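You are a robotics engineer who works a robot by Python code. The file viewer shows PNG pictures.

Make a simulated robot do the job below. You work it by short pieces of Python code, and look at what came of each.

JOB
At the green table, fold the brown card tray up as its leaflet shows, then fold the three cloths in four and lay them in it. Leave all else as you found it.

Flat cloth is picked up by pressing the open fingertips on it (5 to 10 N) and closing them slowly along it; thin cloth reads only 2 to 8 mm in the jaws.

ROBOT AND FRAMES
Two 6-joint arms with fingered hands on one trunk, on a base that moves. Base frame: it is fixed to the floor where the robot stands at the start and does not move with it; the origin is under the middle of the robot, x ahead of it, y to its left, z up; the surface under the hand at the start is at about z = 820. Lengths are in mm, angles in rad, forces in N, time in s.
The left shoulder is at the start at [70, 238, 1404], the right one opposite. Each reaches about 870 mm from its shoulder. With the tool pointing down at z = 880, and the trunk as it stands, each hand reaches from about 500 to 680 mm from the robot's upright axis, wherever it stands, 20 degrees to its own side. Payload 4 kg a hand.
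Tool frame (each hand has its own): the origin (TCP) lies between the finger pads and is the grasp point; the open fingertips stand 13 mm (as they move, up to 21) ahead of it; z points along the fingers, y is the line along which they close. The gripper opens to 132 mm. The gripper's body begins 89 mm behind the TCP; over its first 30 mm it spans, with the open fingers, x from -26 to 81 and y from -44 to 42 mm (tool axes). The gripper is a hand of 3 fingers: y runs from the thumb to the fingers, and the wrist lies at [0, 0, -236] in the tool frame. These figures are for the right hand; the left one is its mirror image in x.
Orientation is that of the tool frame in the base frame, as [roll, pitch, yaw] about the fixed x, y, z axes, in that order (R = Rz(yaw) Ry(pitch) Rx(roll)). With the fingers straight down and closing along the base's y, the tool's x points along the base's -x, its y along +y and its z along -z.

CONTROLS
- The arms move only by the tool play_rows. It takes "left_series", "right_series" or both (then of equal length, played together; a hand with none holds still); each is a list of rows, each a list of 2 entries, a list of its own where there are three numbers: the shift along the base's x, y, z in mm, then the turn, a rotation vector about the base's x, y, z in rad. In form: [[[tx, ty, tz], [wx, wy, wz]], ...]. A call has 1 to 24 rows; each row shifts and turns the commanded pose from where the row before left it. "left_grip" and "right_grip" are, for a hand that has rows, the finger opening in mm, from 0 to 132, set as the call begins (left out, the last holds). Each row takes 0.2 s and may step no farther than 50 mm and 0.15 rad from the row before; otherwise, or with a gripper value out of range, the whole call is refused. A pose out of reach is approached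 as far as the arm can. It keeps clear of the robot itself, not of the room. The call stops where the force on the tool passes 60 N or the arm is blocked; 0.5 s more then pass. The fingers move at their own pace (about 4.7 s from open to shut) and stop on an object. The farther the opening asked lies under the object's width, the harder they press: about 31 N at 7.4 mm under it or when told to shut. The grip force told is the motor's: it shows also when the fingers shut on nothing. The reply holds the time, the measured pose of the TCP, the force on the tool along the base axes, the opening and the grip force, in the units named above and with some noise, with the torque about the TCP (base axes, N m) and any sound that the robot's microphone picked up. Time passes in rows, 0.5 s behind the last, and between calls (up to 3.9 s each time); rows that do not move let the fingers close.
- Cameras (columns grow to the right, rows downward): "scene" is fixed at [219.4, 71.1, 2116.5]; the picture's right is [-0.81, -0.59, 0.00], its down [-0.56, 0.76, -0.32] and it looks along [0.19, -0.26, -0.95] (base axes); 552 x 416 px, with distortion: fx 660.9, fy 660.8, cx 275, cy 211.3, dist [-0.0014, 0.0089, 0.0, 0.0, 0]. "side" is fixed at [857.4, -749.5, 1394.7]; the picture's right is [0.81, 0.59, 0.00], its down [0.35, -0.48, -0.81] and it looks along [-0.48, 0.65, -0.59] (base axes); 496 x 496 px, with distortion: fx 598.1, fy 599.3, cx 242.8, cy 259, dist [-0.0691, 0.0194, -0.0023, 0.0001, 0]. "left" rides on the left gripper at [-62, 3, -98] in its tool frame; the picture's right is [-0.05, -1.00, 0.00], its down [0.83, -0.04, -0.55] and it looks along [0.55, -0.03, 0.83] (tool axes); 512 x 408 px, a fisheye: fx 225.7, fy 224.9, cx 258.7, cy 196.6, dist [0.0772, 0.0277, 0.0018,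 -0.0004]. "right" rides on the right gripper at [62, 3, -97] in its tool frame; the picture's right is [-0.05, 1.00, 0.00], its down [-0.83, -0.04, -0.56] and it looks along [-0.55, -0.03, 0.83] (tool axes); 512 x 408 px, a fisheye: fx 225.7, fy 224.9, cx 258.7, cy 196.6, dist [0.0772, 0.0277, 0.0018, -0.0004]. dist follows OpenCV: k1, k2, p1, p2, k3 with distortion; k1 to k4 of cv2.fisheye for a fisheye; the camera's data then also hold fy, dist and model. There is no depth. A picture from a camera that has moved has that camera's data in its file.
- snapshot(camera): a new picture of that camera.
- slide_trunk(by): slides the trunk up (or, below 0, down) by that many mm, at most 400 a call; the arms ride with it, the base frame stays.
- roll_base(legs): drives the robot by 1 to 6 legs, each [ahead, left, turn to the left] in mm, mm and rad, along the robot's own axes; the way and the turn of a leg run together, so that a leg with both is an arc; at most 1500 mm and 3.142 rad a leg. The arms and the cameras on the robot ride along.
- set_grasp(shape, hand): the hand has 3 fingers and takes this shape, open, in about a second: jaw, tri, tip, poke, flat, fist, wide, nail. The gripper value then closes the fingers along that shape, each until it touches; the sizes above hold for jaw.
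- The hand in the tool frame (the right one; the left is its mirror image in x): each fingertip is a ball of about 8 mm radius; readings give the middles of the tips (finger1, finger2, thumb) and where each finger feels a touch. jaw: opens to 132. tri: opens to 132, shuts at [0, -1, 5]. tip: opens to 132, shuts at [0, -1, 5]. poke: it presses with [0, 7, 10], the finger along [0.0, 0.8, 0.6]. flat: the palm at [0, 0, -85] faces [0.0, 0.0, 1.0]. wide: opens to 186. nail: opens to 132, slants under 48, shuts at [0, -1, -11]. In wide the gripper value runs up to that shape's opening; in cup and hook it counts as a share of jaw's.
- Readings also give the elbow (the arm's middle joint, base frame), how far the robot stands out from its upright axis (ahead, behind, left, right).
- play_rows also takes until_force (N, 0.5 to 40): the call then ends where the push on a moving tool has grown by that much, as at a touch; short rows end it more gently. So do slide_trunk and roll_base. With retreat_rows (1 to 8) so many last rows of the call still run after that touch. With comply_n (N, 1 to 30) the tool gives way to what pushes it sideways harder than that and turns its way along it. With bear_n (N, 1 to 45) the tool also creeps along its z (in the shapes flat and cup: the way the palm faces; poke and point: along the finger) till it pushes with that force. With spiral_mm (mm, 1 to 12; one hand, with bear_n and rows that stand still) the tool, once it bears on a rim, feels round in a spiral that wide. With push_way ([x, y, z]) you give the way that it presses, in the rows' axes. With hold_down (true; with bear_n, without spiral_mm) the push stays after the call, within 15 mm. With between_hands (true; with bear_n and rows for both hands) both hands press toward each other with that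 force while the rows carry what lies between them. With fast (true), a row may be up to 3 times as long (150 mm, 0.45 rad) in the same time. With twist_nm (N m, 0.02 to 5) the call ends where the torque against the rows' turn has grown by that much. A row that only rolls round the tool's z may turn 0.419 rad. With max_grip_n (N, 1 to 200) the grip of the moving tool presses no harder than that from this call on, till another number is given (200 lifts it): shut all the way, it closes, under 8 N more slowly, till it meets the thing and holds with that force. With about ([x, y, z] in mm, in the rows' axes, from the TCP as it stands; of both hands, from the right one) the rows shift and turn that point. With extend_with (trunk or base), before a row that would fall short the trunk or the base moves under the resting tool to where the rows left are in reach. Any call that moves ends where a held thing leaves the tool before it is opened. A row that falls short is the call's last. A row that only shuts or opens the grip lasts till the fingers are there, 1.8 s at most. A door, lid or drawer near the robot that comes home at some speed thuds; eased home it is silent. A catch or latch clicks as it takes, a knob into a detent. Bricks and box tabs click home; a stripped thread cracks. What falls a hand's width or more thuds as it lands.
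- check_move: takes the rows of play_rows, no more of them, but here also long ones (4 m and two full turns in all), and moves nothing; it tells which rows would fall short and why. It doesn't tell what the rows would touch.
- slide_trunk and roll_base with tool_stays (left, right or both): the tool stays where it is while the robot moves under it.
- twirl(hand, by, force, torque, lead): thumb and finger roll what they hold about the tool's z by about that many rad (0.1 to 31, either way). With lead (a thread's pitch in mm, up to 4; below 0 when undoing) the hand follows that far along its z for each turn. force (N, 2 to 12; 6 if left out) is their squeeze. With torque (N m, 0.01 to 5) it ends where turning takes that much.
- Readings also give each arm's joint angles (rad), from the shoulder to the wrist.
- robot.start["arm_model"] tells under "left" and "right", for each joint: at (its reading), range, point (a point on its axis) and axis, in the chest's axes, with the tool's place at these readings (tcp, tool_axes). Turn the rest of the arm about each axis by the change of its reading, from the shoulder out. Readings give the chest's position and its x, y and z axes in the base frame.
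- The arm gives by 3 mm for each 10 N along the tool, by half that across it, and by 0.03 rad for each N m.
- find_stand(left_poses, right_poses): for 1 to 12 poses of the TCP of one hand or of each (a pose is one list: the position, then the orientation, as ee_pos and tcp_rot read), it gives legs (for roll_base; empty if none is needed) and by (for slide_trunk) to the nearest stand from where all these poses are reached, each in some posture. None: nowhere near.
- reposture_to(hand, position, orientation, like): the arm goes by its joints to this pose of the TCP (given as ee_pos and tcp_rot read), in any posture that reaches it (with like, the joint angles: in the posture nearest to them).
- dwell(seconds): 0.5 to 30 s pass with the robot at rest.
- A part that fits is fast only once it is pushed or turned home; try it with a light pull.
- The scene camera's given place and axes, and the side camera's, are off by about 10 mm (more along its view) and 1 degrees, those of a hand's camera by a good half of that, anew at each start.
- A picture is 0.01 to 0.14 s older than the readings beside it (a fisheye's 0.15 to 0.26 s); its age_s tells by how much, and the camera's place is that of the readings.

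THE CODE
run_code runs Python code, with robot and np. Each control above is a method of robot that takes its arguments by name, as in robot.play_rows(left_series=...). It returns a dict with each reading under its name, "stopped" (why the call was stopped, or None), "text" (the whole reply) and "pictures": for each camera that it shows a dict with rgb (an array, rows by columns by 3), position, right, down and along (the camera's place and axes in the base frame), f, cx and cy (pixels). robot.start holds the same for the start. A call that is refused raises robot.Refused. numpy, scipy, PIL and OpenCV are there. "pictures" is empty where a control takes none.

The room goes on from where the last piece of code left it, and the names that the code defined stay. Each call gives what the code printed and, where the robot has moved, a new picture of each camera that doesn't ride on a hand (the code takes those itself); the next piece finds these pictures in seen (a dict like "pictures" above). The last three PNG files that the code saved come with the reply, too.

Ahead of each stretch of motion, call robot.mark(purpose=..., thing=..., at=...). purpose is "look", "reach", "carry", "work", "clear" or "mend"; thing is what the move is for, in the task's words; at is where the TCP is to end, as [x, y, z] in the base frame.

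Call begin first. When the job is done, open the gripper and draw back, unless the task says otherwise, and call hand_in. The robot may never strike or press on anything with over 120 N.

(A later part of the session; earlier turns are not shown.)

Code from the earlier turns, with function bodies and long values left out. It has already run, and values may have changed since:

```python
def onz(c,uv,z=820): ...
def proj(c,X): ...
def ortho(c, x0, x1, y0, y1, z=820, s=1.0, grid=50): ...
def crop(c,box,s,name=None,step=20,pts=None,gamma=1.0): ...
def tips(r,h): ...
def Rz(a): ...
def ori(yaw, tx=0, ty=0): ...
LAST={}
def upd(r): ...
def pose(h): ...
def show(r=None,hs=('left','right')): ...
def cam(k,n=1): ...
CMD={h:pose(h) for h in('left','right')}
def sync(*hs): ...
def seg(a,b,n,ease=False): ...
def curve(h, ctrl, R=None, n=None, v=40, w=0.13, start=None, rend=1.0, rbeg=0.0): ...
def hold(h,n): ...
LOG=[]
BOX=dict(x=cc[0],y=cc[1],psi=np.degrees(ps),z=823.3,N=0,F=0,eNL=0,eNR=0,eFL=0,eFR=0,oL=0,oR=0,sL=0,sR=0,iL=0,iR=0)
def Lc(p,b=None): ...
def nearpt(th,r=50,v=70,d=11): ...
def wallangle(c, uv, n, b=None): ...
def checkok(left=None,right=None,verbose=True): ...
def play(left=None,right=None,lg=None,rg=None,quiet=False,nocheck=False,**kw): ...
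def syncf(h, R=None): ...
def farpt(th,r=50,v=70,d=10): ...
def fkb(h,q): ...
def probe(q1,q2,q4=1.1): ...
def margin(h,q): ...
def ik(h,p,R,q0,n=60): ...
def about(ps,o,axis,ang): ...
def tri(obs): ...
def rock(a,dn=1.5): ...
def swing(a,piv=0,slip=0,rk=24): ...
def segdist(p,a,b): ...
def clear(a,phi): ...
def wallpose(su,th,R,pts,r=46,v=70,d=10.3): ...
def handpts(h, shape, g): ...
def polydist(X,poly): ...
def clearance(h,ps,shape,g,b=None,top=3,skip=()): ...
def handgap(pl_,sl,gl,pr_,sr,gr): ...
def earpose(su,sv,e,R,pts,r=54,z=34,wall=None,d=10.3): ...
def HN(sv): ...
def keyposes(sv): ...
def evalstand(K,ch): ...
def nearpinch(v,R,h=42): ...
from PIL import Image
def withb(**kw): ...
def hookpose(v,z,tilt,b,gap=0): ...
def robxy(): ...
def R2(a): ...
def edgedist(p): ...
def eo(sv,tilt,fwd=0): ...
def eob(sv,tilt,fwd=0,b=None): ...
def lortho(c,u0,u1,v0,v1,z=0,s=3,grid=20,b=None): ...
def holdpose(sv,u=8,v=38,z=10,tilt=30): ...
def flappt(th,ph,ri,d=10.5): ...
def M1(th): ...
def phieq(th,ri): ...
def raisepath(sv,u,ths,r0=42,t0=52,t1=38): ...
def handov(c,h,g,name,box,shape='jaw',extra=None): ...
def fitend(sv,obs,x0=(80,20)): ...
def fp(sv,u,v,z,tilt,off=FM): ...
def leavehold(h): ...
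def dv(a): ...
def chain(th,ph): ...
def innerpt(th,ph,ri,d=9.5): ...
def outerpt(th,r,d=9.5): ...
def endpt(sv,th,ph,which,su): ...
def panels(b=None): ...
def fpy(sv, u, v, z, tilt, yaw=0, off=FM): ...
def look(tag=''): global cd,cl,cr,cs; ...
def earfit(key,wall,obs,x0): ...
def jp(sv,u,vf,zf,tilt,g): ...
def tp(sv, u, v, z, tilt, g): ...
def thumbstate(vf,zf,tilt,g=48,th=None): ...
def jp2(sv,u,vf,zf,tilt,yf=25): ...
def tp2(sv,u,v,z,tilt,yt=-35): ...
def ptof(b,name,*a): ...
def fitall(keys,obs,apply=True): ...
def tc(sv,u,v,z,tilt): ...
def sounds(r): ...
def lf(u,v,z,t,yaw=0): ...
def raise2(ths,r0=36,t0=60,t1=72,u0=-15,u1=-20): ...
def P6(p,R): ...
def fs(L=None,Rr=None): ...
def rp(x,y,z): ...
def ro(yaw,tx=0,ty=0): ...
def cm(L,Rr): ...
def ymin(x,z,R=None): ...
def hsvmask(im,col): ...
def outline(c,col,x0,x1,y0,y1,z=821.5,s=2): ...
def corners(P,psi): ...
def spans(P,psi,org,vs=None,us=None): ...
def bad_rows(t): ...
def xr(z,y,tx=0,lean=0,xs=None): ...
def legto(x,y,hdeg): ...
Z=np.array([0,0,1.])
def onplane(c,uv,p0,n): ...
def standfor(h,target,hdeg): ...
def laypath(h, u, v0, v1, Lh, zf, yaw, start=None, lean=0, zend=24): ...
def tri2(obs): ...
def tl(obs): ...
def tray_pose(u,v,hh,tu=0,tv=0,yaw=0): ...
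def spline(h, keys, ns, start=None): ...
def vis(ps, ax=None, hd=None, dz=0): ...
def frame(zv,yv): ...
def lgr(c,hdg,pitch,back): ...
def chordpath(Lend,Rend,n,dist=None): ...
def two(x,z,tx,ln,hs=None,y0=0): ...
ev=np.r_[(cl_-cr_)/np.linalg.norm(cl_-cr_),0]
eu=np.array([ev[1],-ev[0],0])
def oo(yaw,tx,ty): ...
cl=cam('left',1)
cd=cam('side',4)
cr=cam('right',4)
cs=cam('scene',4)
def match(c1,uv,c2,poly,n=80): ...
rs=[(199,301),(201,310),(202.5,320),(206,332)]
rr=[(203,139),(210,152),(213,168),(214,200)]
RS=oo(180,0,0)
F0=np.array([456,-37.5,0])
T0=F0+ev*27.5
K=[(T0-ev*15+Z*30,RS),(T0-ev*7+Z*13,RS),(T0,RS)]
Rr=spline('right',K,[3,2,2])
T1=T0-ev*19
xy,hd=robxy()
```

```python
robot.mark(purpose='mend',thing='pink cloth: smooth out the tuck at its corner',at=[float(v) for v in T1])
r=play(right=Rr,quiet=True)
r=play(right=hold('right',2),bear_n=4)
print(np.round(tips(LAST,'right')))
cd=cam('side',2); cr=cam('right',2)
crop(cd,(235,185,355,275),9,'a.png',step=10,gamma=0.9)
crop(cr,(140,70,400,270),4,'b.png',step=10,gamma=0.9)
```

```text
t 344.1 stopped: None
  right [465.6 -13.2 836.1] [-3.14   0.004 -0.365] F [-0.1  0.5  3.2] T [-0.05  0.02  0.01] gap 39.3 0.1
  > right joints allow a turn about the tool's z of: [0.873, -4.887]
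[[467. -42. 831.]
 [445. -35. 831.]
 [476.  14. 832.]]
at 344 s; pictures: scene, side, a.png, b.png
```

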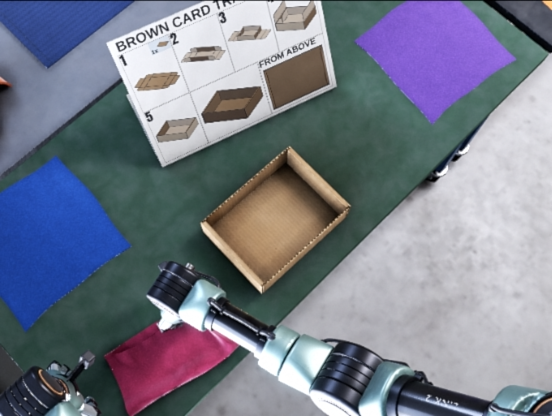

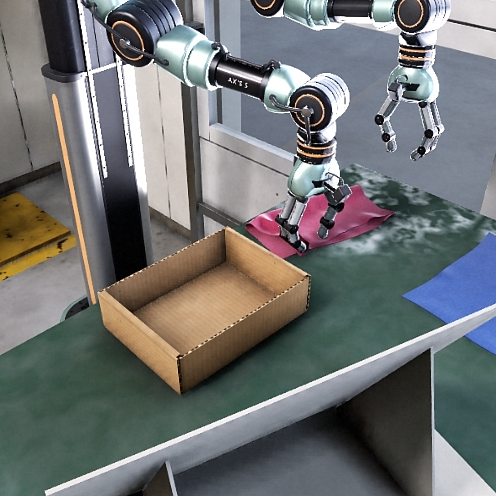

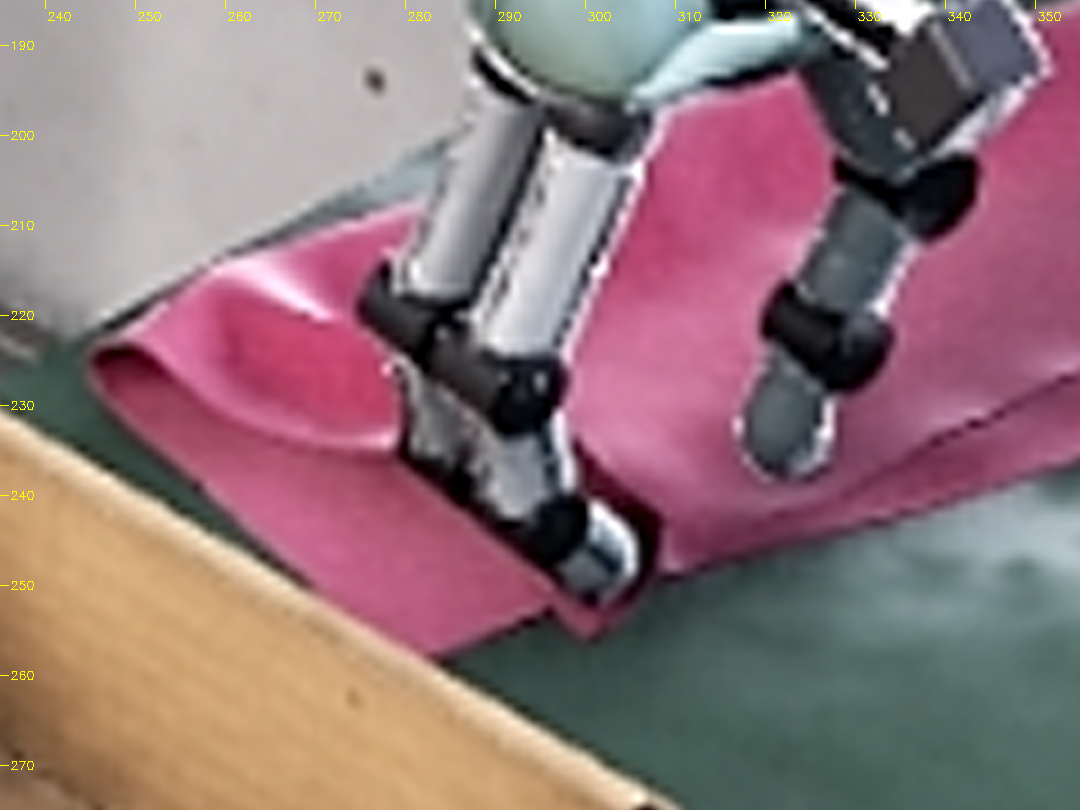

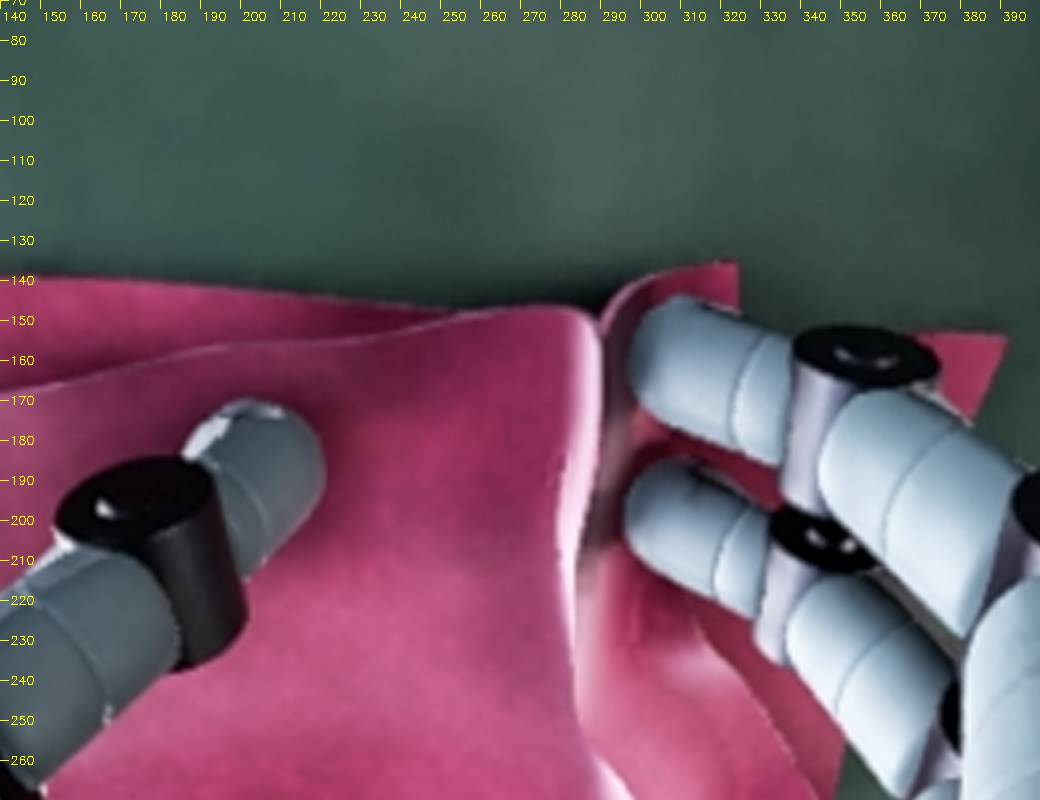

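```python
a=CMD['right']; RS2=oo(180,0,-0.6)
Rr=seg(a,(a[0]-ev*18-eu*3,RS2),6)
r=play(right=Rr,rg=75,bear_n=4)
print(np.round(tips(LAST,'right')))
cd=cam('side',2); cr=cam('right',2)
crop(cd,(235,165,405,275),6,'a.png',step=10,gamma=0.9)
crop(cr,(100,70,420,290),3.3,'b.png',step=20,gamma=0.9)
```

```text
t 345.9 stopped: None
  right [456.7 -28.1 835.3] [ 3.135  0.    -0.365] F [0.4 0.  4.6] T [ 0.07 -0.06 -0.01] gap 41.2 2.1
  > right joints allow a turn about the tool's z of: [0.873, -4.887]
[[458. -57. 831.]
 [436. -49. 831.]
 [466.  -4. 832.]]
at 346 s; pictures: scene, side, a.png, b.png
```

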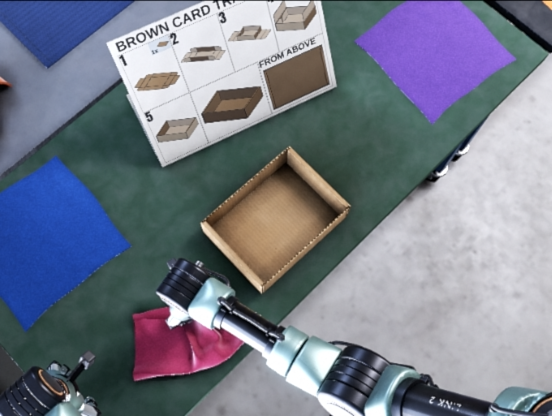

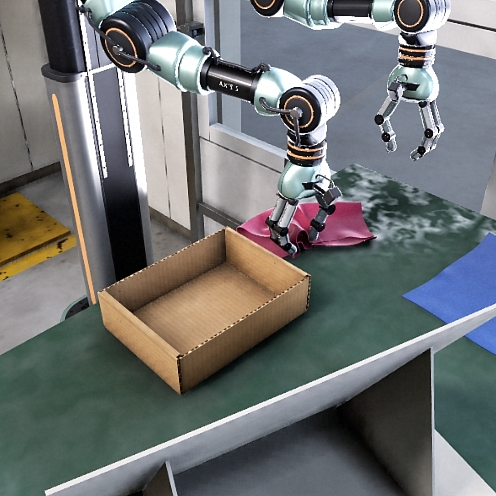

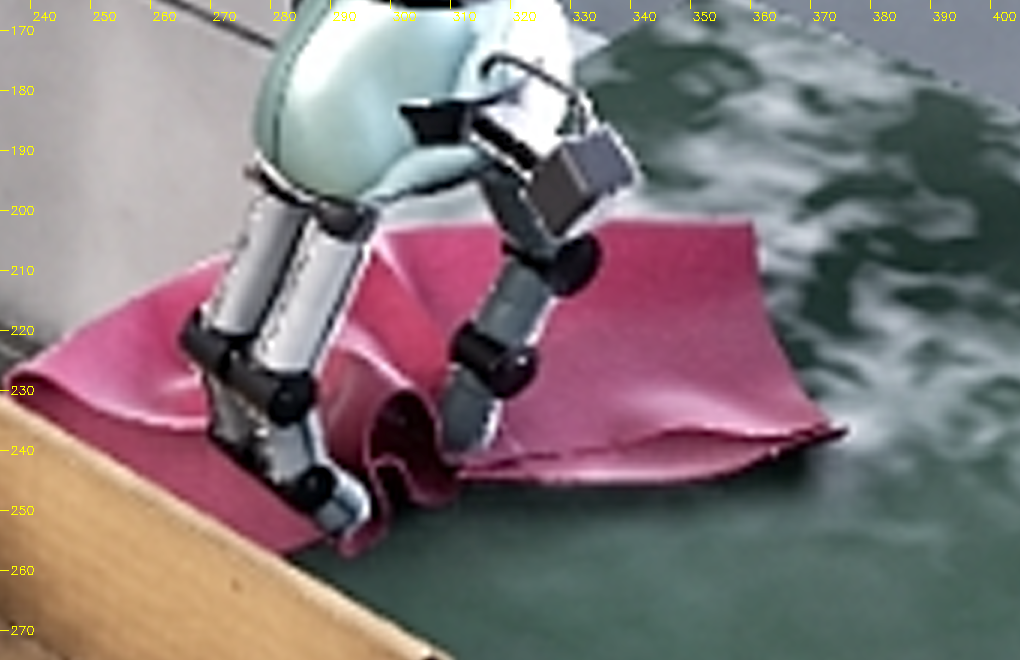

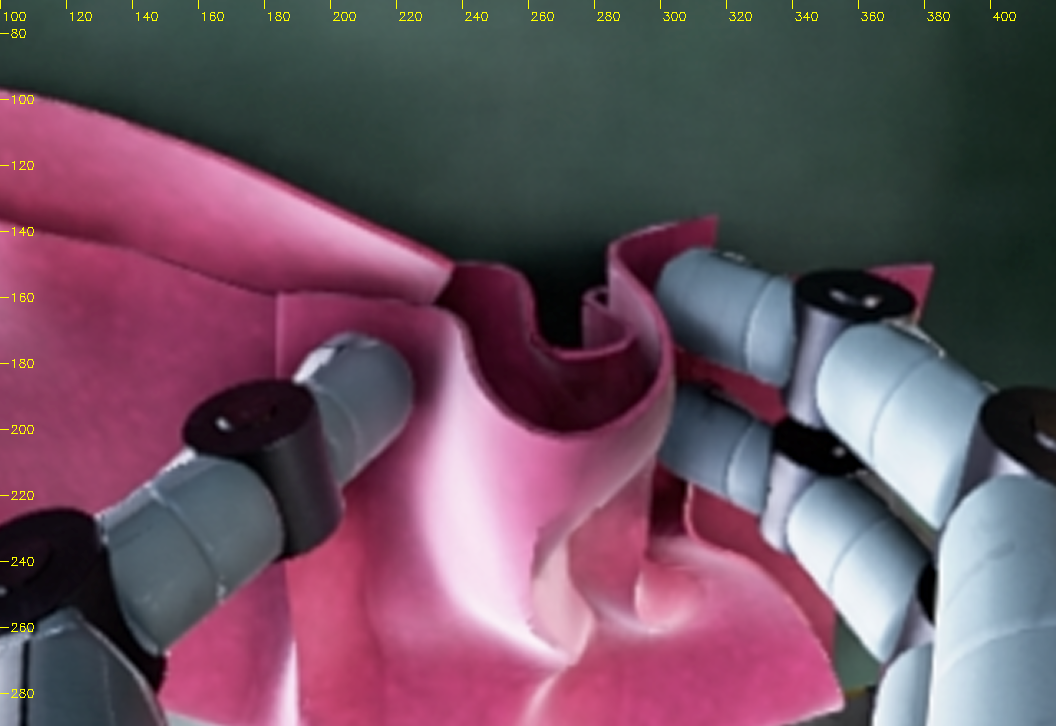

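```python
print(LOG[-1])
look()
ims=[ortho(c,300,620,-140,260,823,1.5,50) for c in (cl,cr,cd,cs)]
Image.fromarray(np.vstack([np.hstack(ims[:2]),np.hstack(ims[2:])])).save('a.png')
crop(cr,(100,70,420,290),3.3,'b.png',step=20,gamma=0.9)
```

```text
time_s: 345.9
left_ee_pos: [524.3, 215.5, 926.5]
left_tcp_rot: [3.072, 0.073, 1.476]
left_contact_force: [0.1, 0.0, 0.4]
left_ft_torque: [0.0, 0.03, -0.01]
left_finger_gap: 37.7
left_finger_force: 0.1
left_shape: jaw
left_fingertips: [[-11.3, 25.9, 5.0], [11.5, 26.6, 5.1], [-0.7, -27.2, 4.0]]
left_joint angles: [0.702, -0.168, 0.0, 1.019, -0.063, -1.648, 0.091]
left_elbow: [195.0, 293.0, 1144.0]
right_ee_pos: [456.7, -28.1, 835.3]
right_tcp_rot: [3.135, 0.0, -0.365]
right_contact_force: [0.4, 0.0, 4.6]
right_ft_torque: [0.07, -0.06, -0.01]
right_finger_gap: 41.2
right_finger_force: 2.1
right_shape: jaw
right_fingertips: [[12.0, 26.7, 4.2], [-11.9, 27.1, 4.1], [0.2, -26.1, 2.9]]
right_joint angles: [0.614, -0.23, 0.0, 0.862, -0.195, -1.489, 2.0]
right_elbow: [143.0, -52.0, 1128.0]
right joints allow a turn about the tool's z of: [0.873, -4.887]
trunk travel left (down, up): [-812.0, 128.0]
robot x, y, heading: [-114.7, 132.0, -0.088]
stands out: [690.0, 270.0, 300.0, 300.0]
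chest position: [-112.3, 134.6, 1365.8]
chest axes: [[0.9964, -0.0853, -0.0027], [0.0853, 0.9964, -0.0002], [0.0027, 0.0, 1.0]]
at 346 s; pictures: a.png, b.png
```

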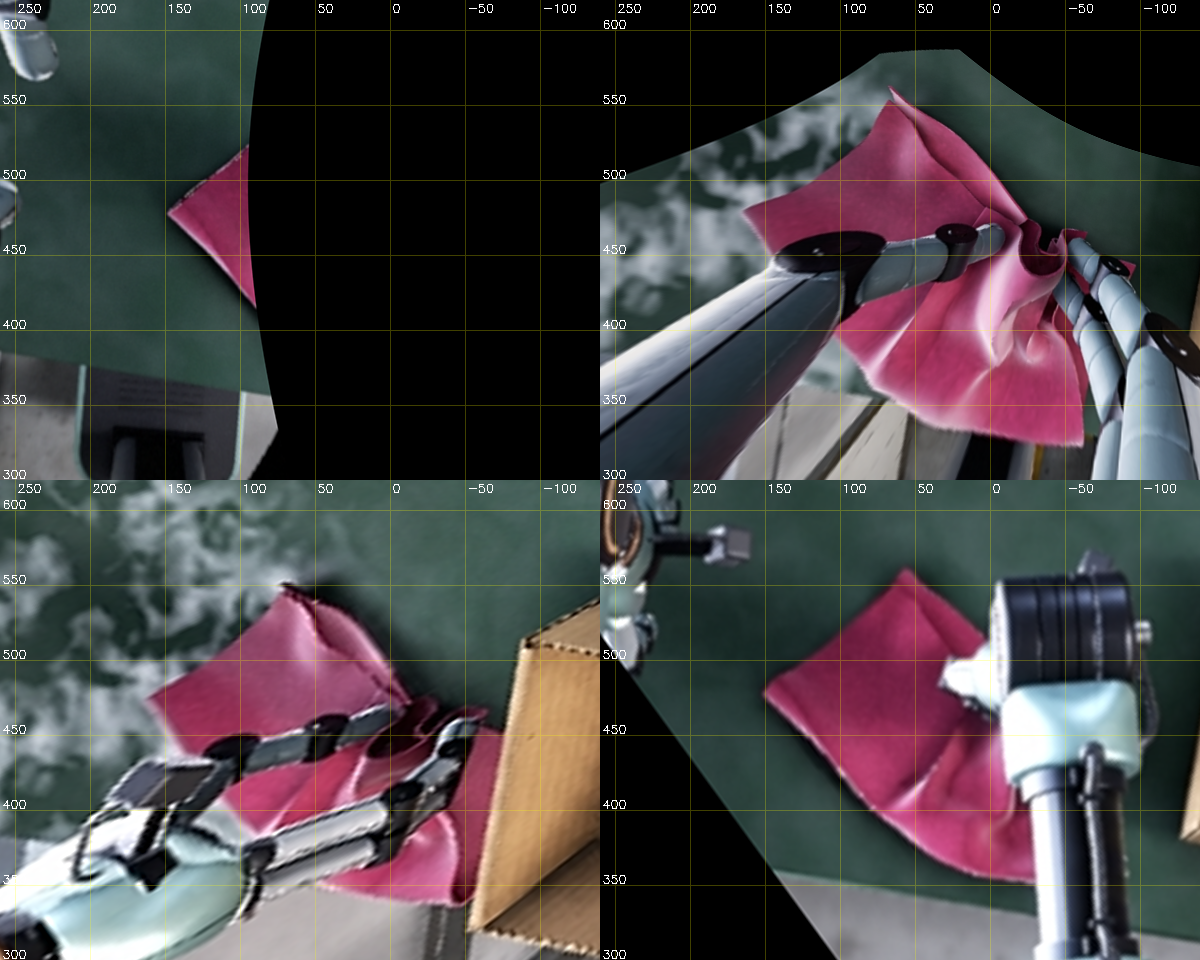

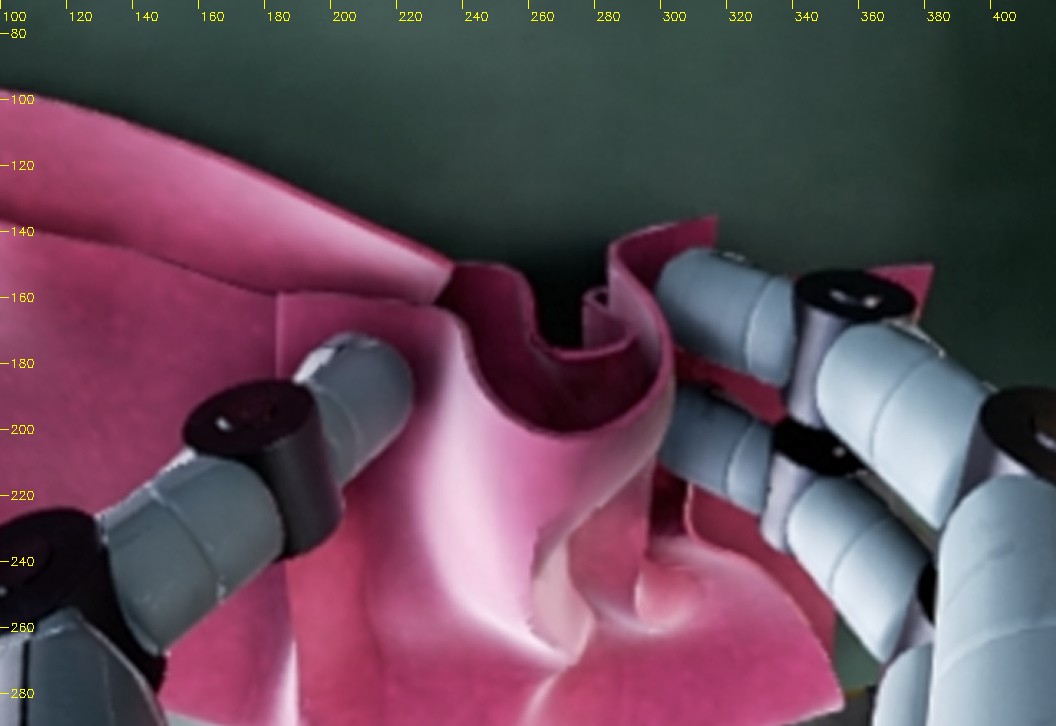

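```python
p,R=pose('right'); CMD['right']=(p-Z*3,CMD['right'][1]); a=CMD['right']
xy,hd=robxy()
Rr=seg(a,(a[0]+Z*16,a[1]),2)+curve('right',[a[0]+Z*50,rp(590,-135,895)],Rz(hd)@ori(150,0,0),start=(a[0]+Z*16,a[1]),n=4)
robot.mark(purpose='mend',thing='pink cloth: lift off and go to its smooth end',at=[489,79,837])
r=play(right=Rr,rg=41)
look()
ims=[ortho(c,300,620,-140,260,823,1.5,50) for c in (cl,cr,cd,cs)]
Image.fromarray(np.vstack([np.hstack(ims[:2]),np.hstack(ims[2:])])).save('a.png')
crop(cd,(225,165,405,275),6,'b.png',step=10,gamma=0.9)
crop(cr,(60,70,380,290),3.3,'c.png',step=20,gamma=0.9)
```

```text
t 347.9 stopped: None
  right [460.4 -55.1 896.5] [ 3.138 -0.002 -0.609] F [-0.2  0.2  0.2] T [-0.03 -0.03  0.  ] gap 41.9 0.0
  > right joints allow a turn about the tool's z of: [0.698, -5.061]
at 348 s; pictures: scene, side, a.png, b.png, c.png
```

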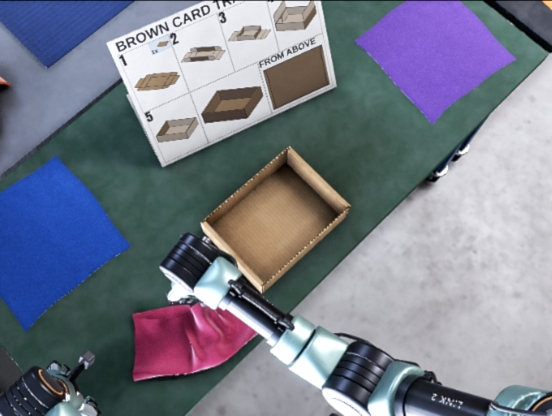

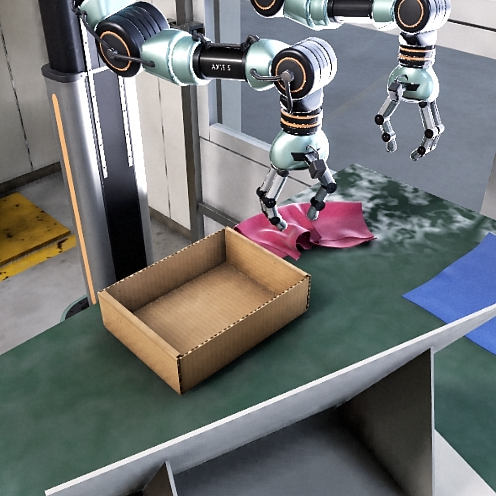

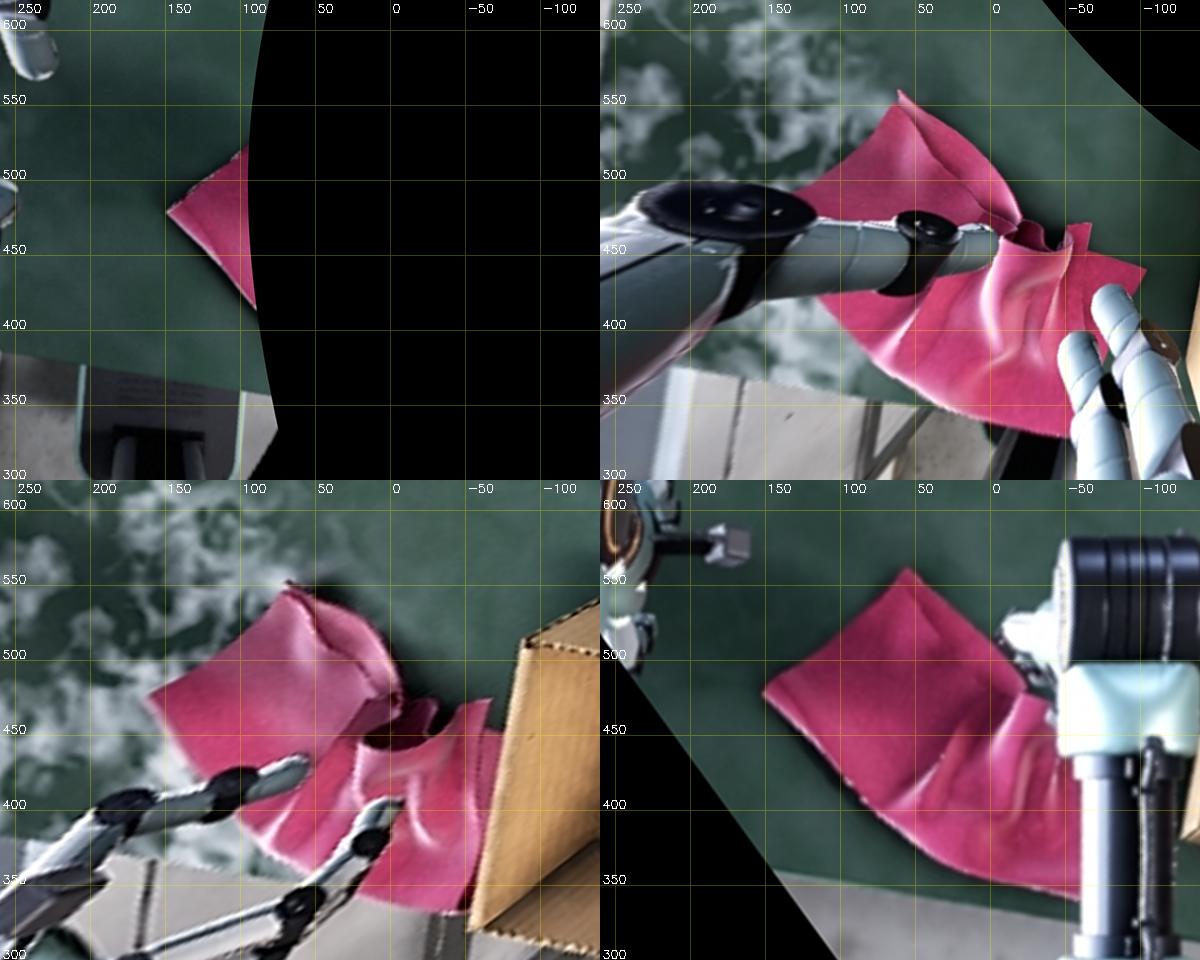

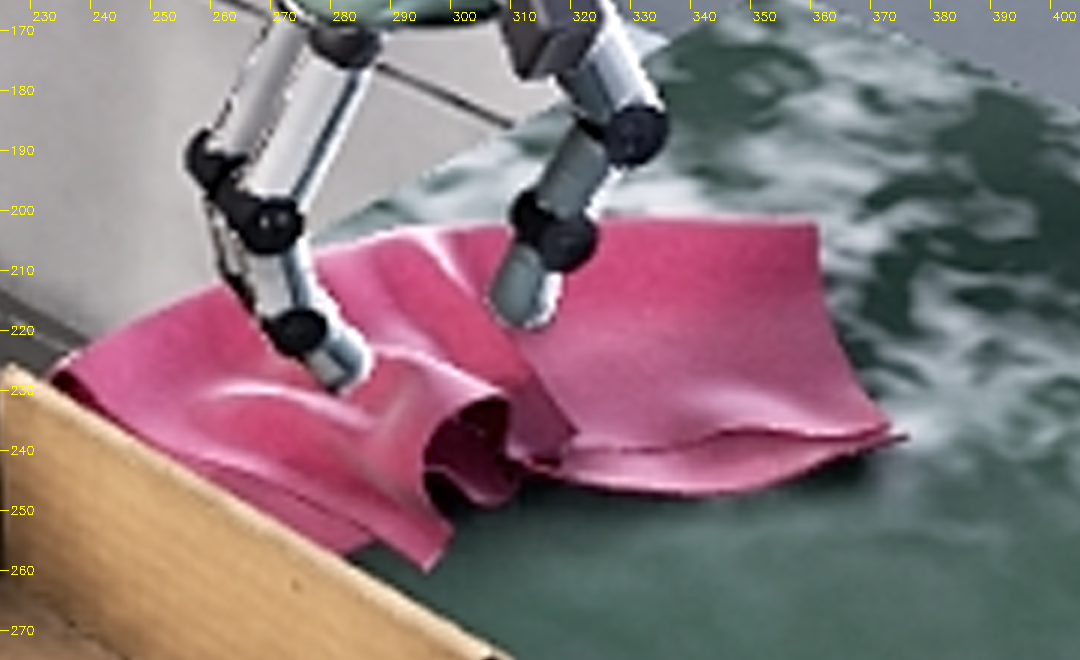

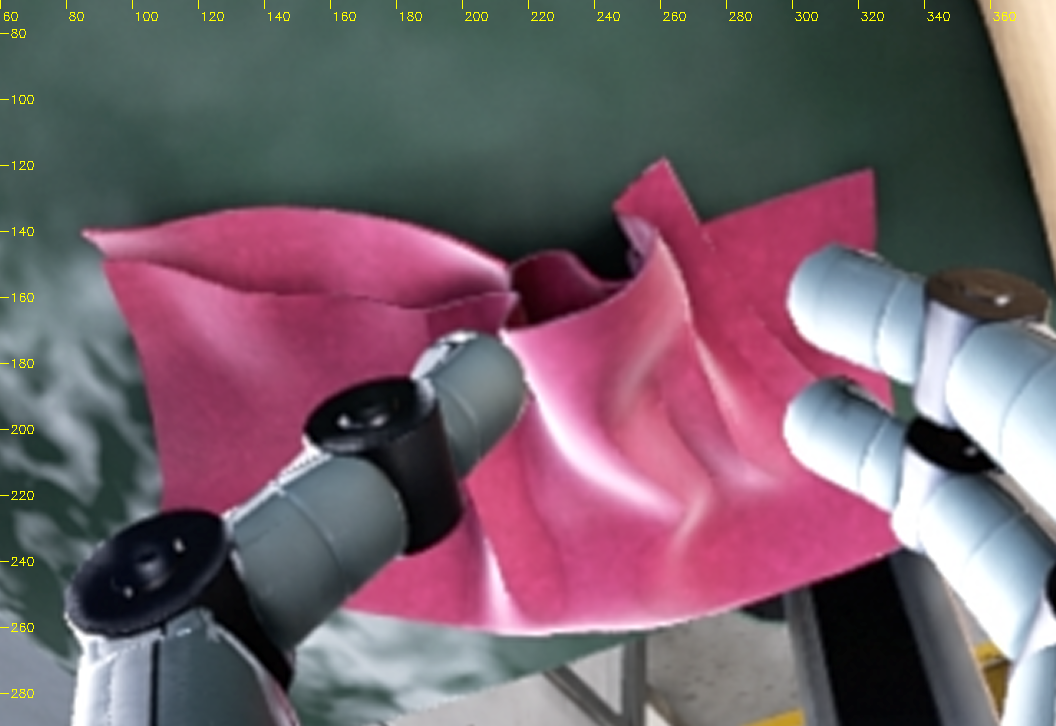

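```python
leg,a=standfor('right',[489,79],12); print(leg,a)
r=upd(robot.roll_base(legs=[leg])); LOG.append(r['text']); show(r); sync()
RC=ori(131,0,0); p=np.array([489,78.5,838.])
Rr=curve('right',[p+Z*40,p+Z*12],RC,n=5,rend=0.8,w=0.15)+[(p+Z*4,RC),(p,RC)]
r=play(right=Rr,quiet=True)
r=play(right=hold('right',3),bear_n=8)
cr=cam('right',2); crop(cr,(60,40,440,320),2.6,'a.png',step=20,gamma=0.9)
```

```text
[-3.6111942158330947, -42.683502358853616, 0.2974395102393196] [-115.711   89.434]
t 349.3 stopped: None
  left [471.4 359.1 926.4] [3.072 0.073 1.778] F [0.1 0.  0.4] T [-0.01  0.03 -0.01] gap 37.7 0.0
  right [490.3  81.8 896.1] [ 3.138 -0.002 -0.305] F [-0.2  0.   0.1] T [ 0.   -0.03  0.  ] gap 41.9 0.1
t 352.3 stopped: None
  right [489.6  78.8 835.5] [ 3.142 -0.002 -0.852] F [-2.  -0.1  9.8] T [ 0.   -0.01  0.  ] gap 40.6 0.1
  > right joints allow a turn about the tool's z of: [0.175, -5.76]
at 352 s; pictures: scene, side, a.png
```

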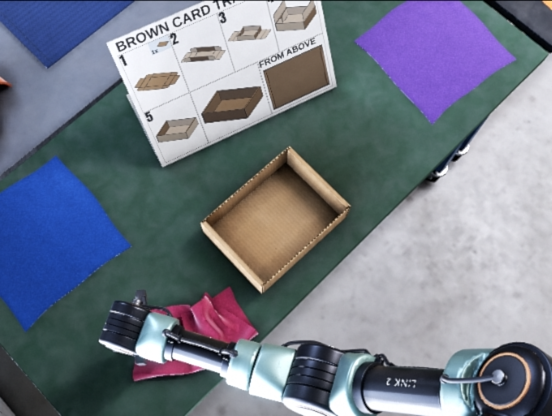

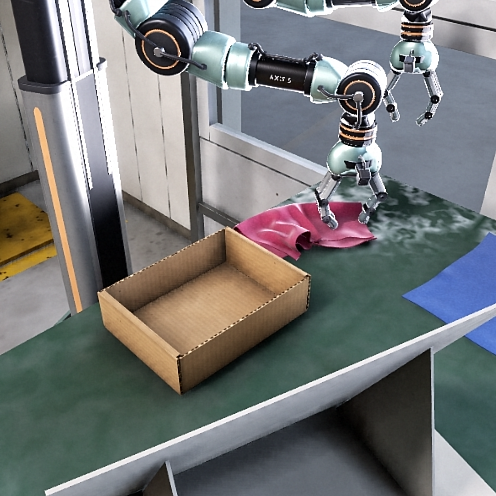

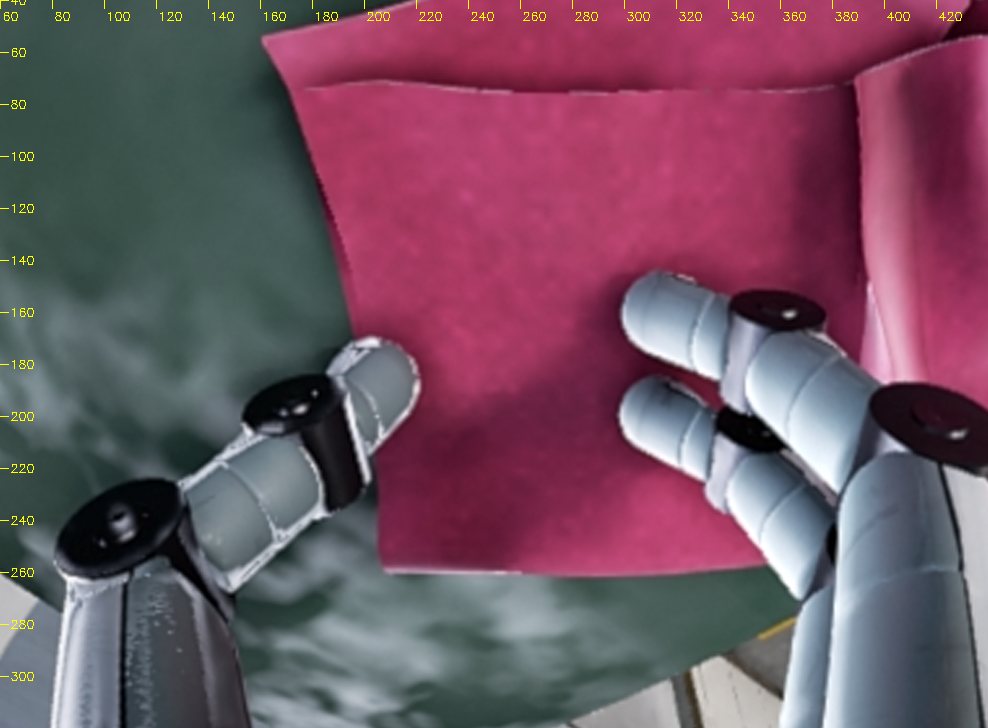

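```python
p,R=pose('right')
for uv in [(193,150),(196,166),(205,225),(207,255)]:
    print(uv,np.round(R.T@(onz(cr,uv,823).ravel()-p),1))
print(LAST['right_fingertips'])
```

```text
(193, 150) [ 17.5 -32.5  12.5]
(196, 166) [  8.2 -32.7  12.5]
(205, 225) [-33.5 -35.9  12.4]
(207, 255) [-62.2 -40.6  12.4]
[[12.6, 28.5, 4.7], [-11.5, 29.3, 4.9], [0.0, -28.8, 4.2]]
at 352 s; pictures: none, as the robot has not moved
```

```python
r=play(right=hold('right',8),rg=0,bear_n=8,max_grip_n=15)
print(LAST['right_fingertips'])
cr=cam('right',2); crop(cr,(100,20,420,320),3,'a.png',step=20,gamma=0.9)
cd=cam('side',2); crop(cd,(225,165,405,275),6,'b.png',step=10,gamma=0.9)
```

```text
t 356.3 stopped: None
  right [490.1  78.9 835.2] [-3.14  -0.002 -0.852] F [-1.5 -0.1  8.4] T [ 0.   -0.07 -0.02] gap 0.0 15.5
  > right joints allow a turn about the tool's z of: [0.175, -5.76]
[[12.3, 5.2, 5.6], [-11.8, 5.2, 4.1], [0.2, -8.1, 4.0]]
at 356 s; pictures: scene, side, a.png, b.png
```

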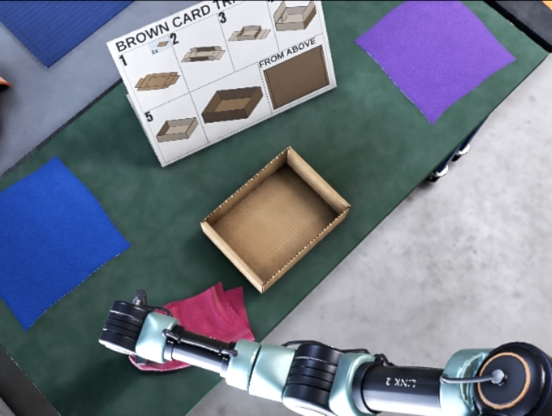

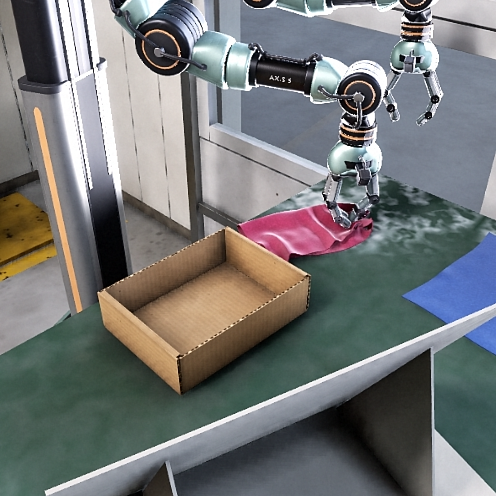

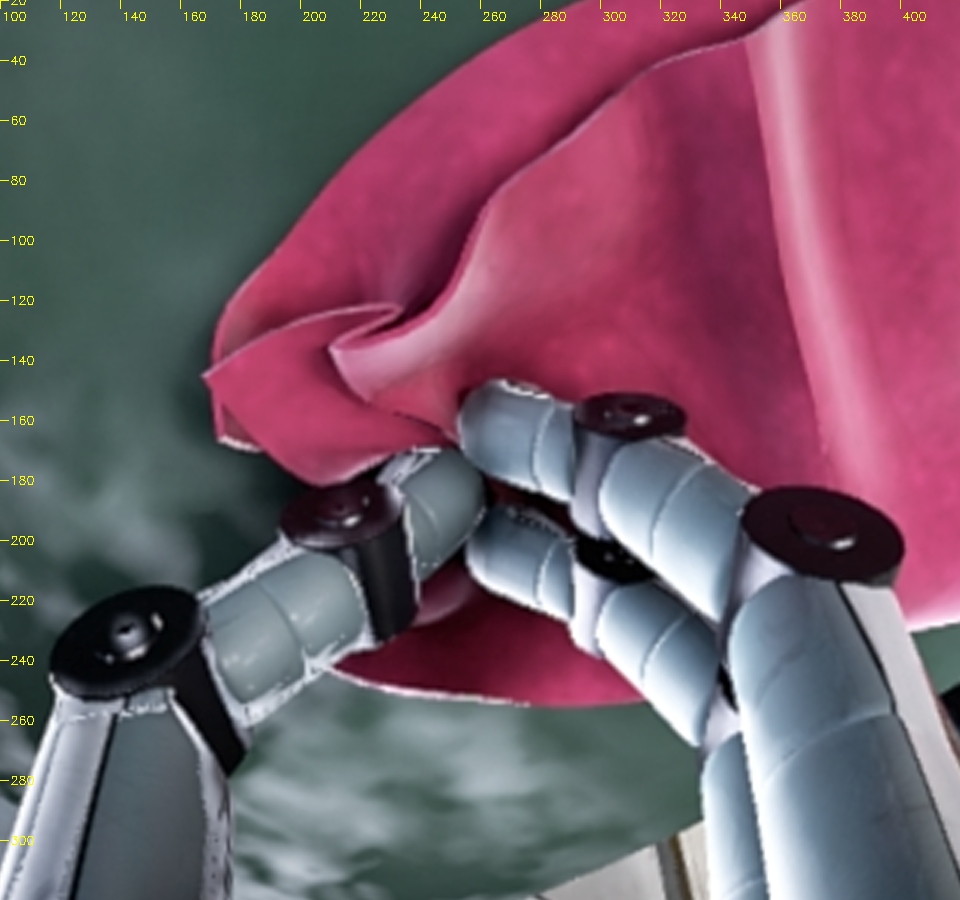

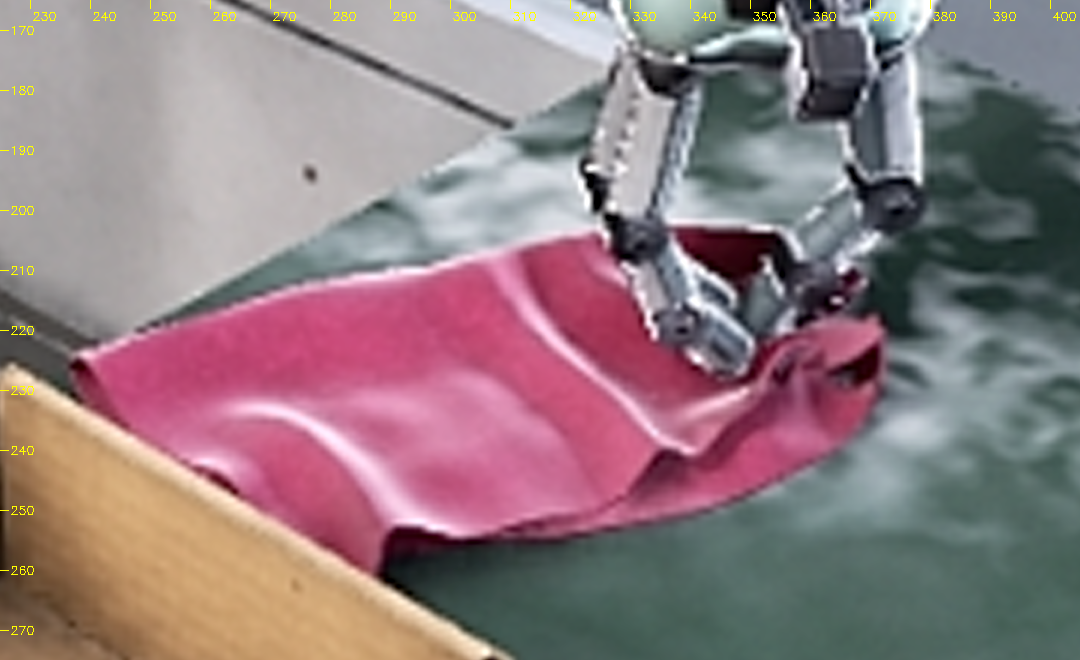

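```python
p,R=pose('right'); CMD['right']=(p-Z*4.5,RC)
Rr=spline('right',[(p+np.array([-6,-25,90]),ori(140,4,4)),(p+np.array([-2,-70,190]),ori(158,10,10)),(np.array([495,-30,1085.]),ori(172,14,14))],[4,4,4])
robot.mark(purpose='mend',thing='pink cloth: let the strip hang so that the rucks fall out',at=[495,-30,1085])
r=play(right=Rr)
print(LAST['right_fingertips'])
```

```text
right hand would fall short: row 10 (row 10: joint 5 at its end (1 is at the shoulder); short by 9.0 mm and 0.017 rad; the last pose is in reach with the trunk moved by 50.0 mm; with extend_with the robot looks for a place from which the rows are in reach)
right fingertips at the last pose, as now bent (base frame): [[506.0, -36.0, 1082.0], [483.0, -32.0, 1078.0], [496.0, -22.0, 1084.0]]
Traceback (most recent call last):
  File "code214", line 4, in <module>
    r=play(right=Rr)
  File "code22", line 16, in play
    if not nocheck and not checkok(left,right): raise RuntimeError('out of reach, nothing moved')
                                                ^^^^^^^^^^^^^^^^^^^^^^^^^^^^^^^^^^^^^^^^^^^^^^^^^
RuntimeError: out of reach, nothing moved
at 356 s; pictures: scene, side
```

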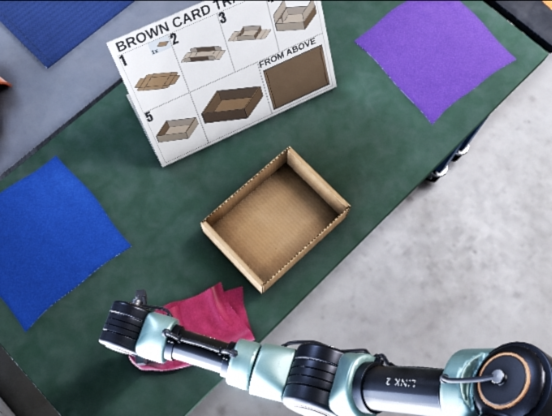

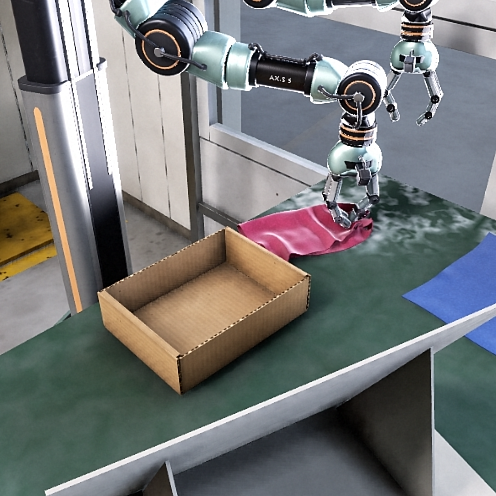

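```python
cd=cam('side',1); cs=cam('scene',1); cr=cam('right',1)
crop(cd,(270,50,430,280),4.3,'a.png',step=10,gamma=0.9); crop(cr,(120,60,420,340),3.3,'b.png',step=20,gamma=1.2); crop(cs,(90,220,260,390),5.5,'c.png',step=10)
```

```text
at 356 s; pictures: a.png, b.png, c.png
```

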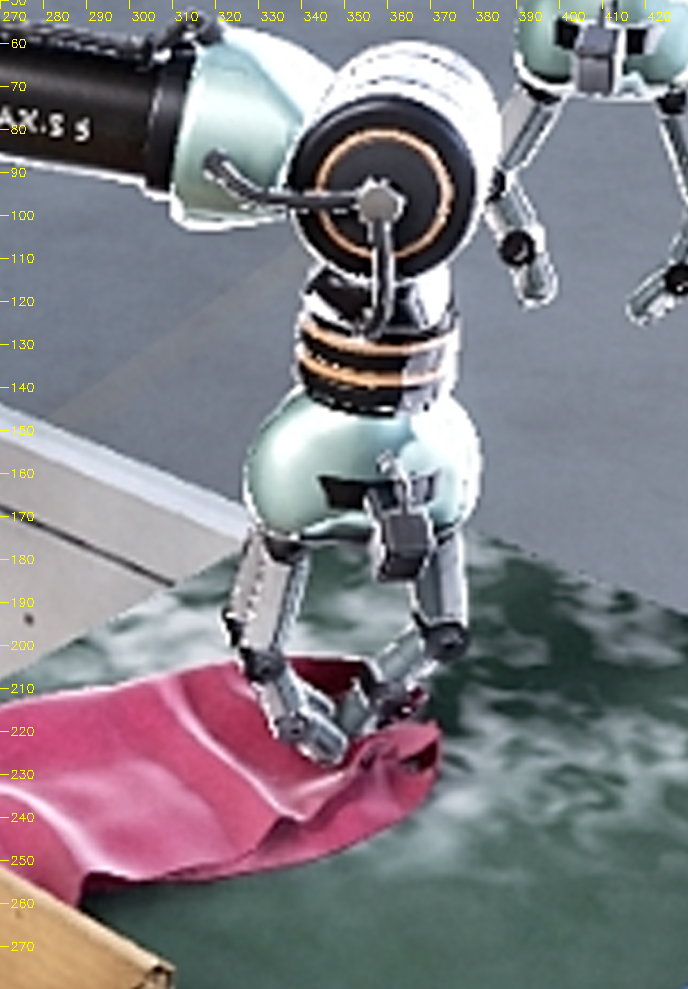

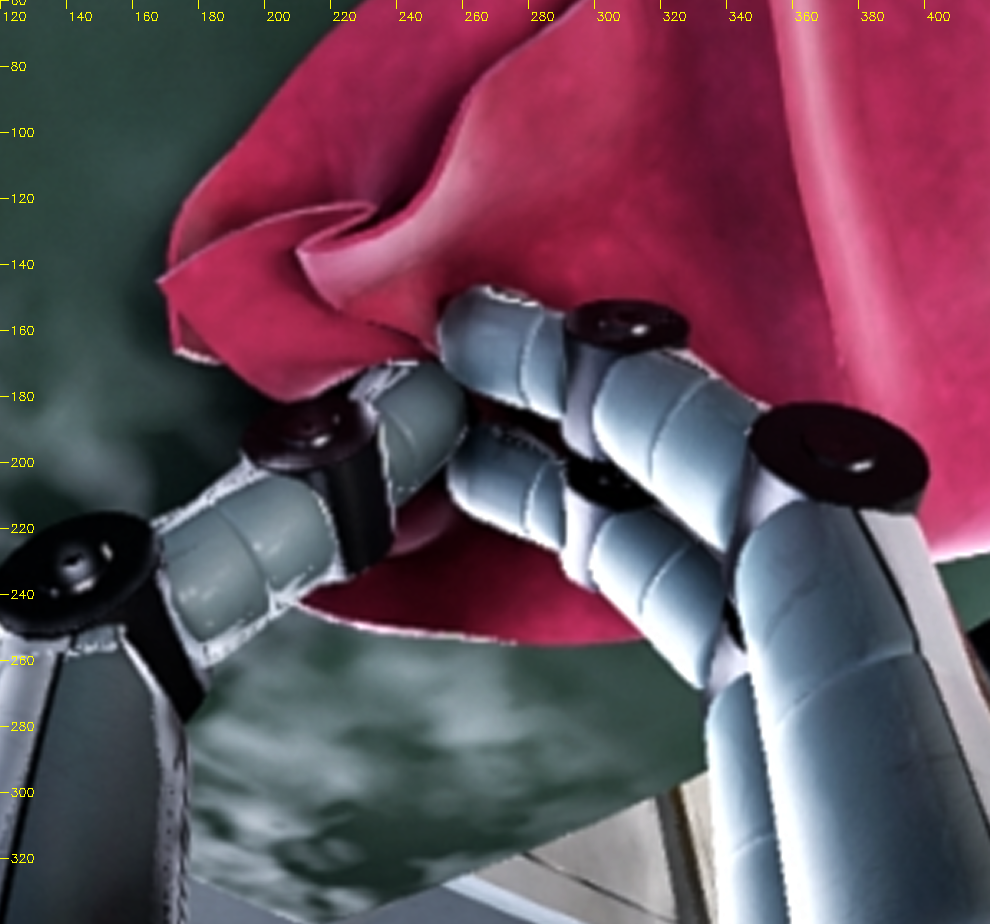

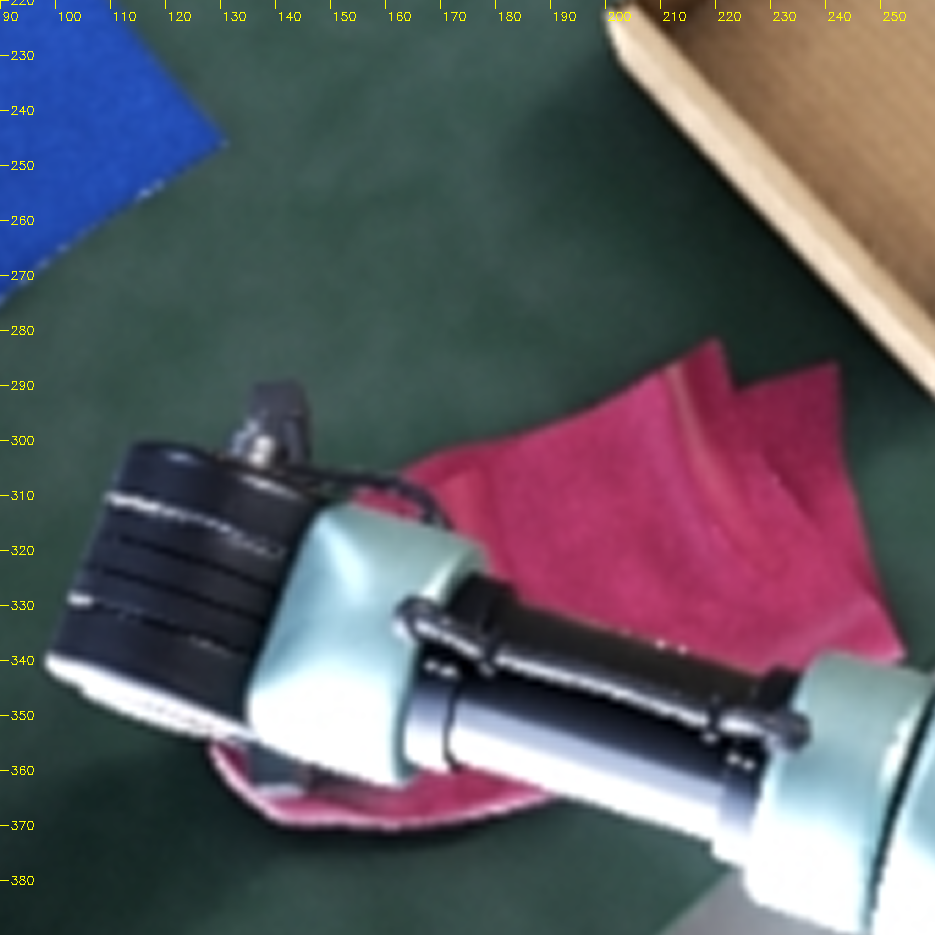

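```python
Rr=spline('right',[(p+np.array([-4,-15,70]),ori(138,5,3))],[4])
r=play(right=Rr)
print(LAST['right_fingertips'])
cd=cam('side',1); cr=cam('right',1)
crop(cd,(230,130,410,280),6,'a.png',step=10,gamma=0.9); crop(cr,(120,60,420,340),3.3,'b.png',step=20,gamma=1.0)
```

```text
t 357.6 stopped: None
  right [484.3  63.3 906.1] [-3.044 -0.028 -0.737] F [-0.5 -0.2 -0.3] T [ 0.02 -0.08 -0.01] gap 0.0 15.0
  > right joints allow a turn about the tool's z of: [0.349, -5.585]
[[12.3, 5.2, 5.6], [-11.8, 5.2, 4.1], [-0.6, -5.5, 3.3]]
at 358 s; pictures: scene, side, a.png, b.png
```

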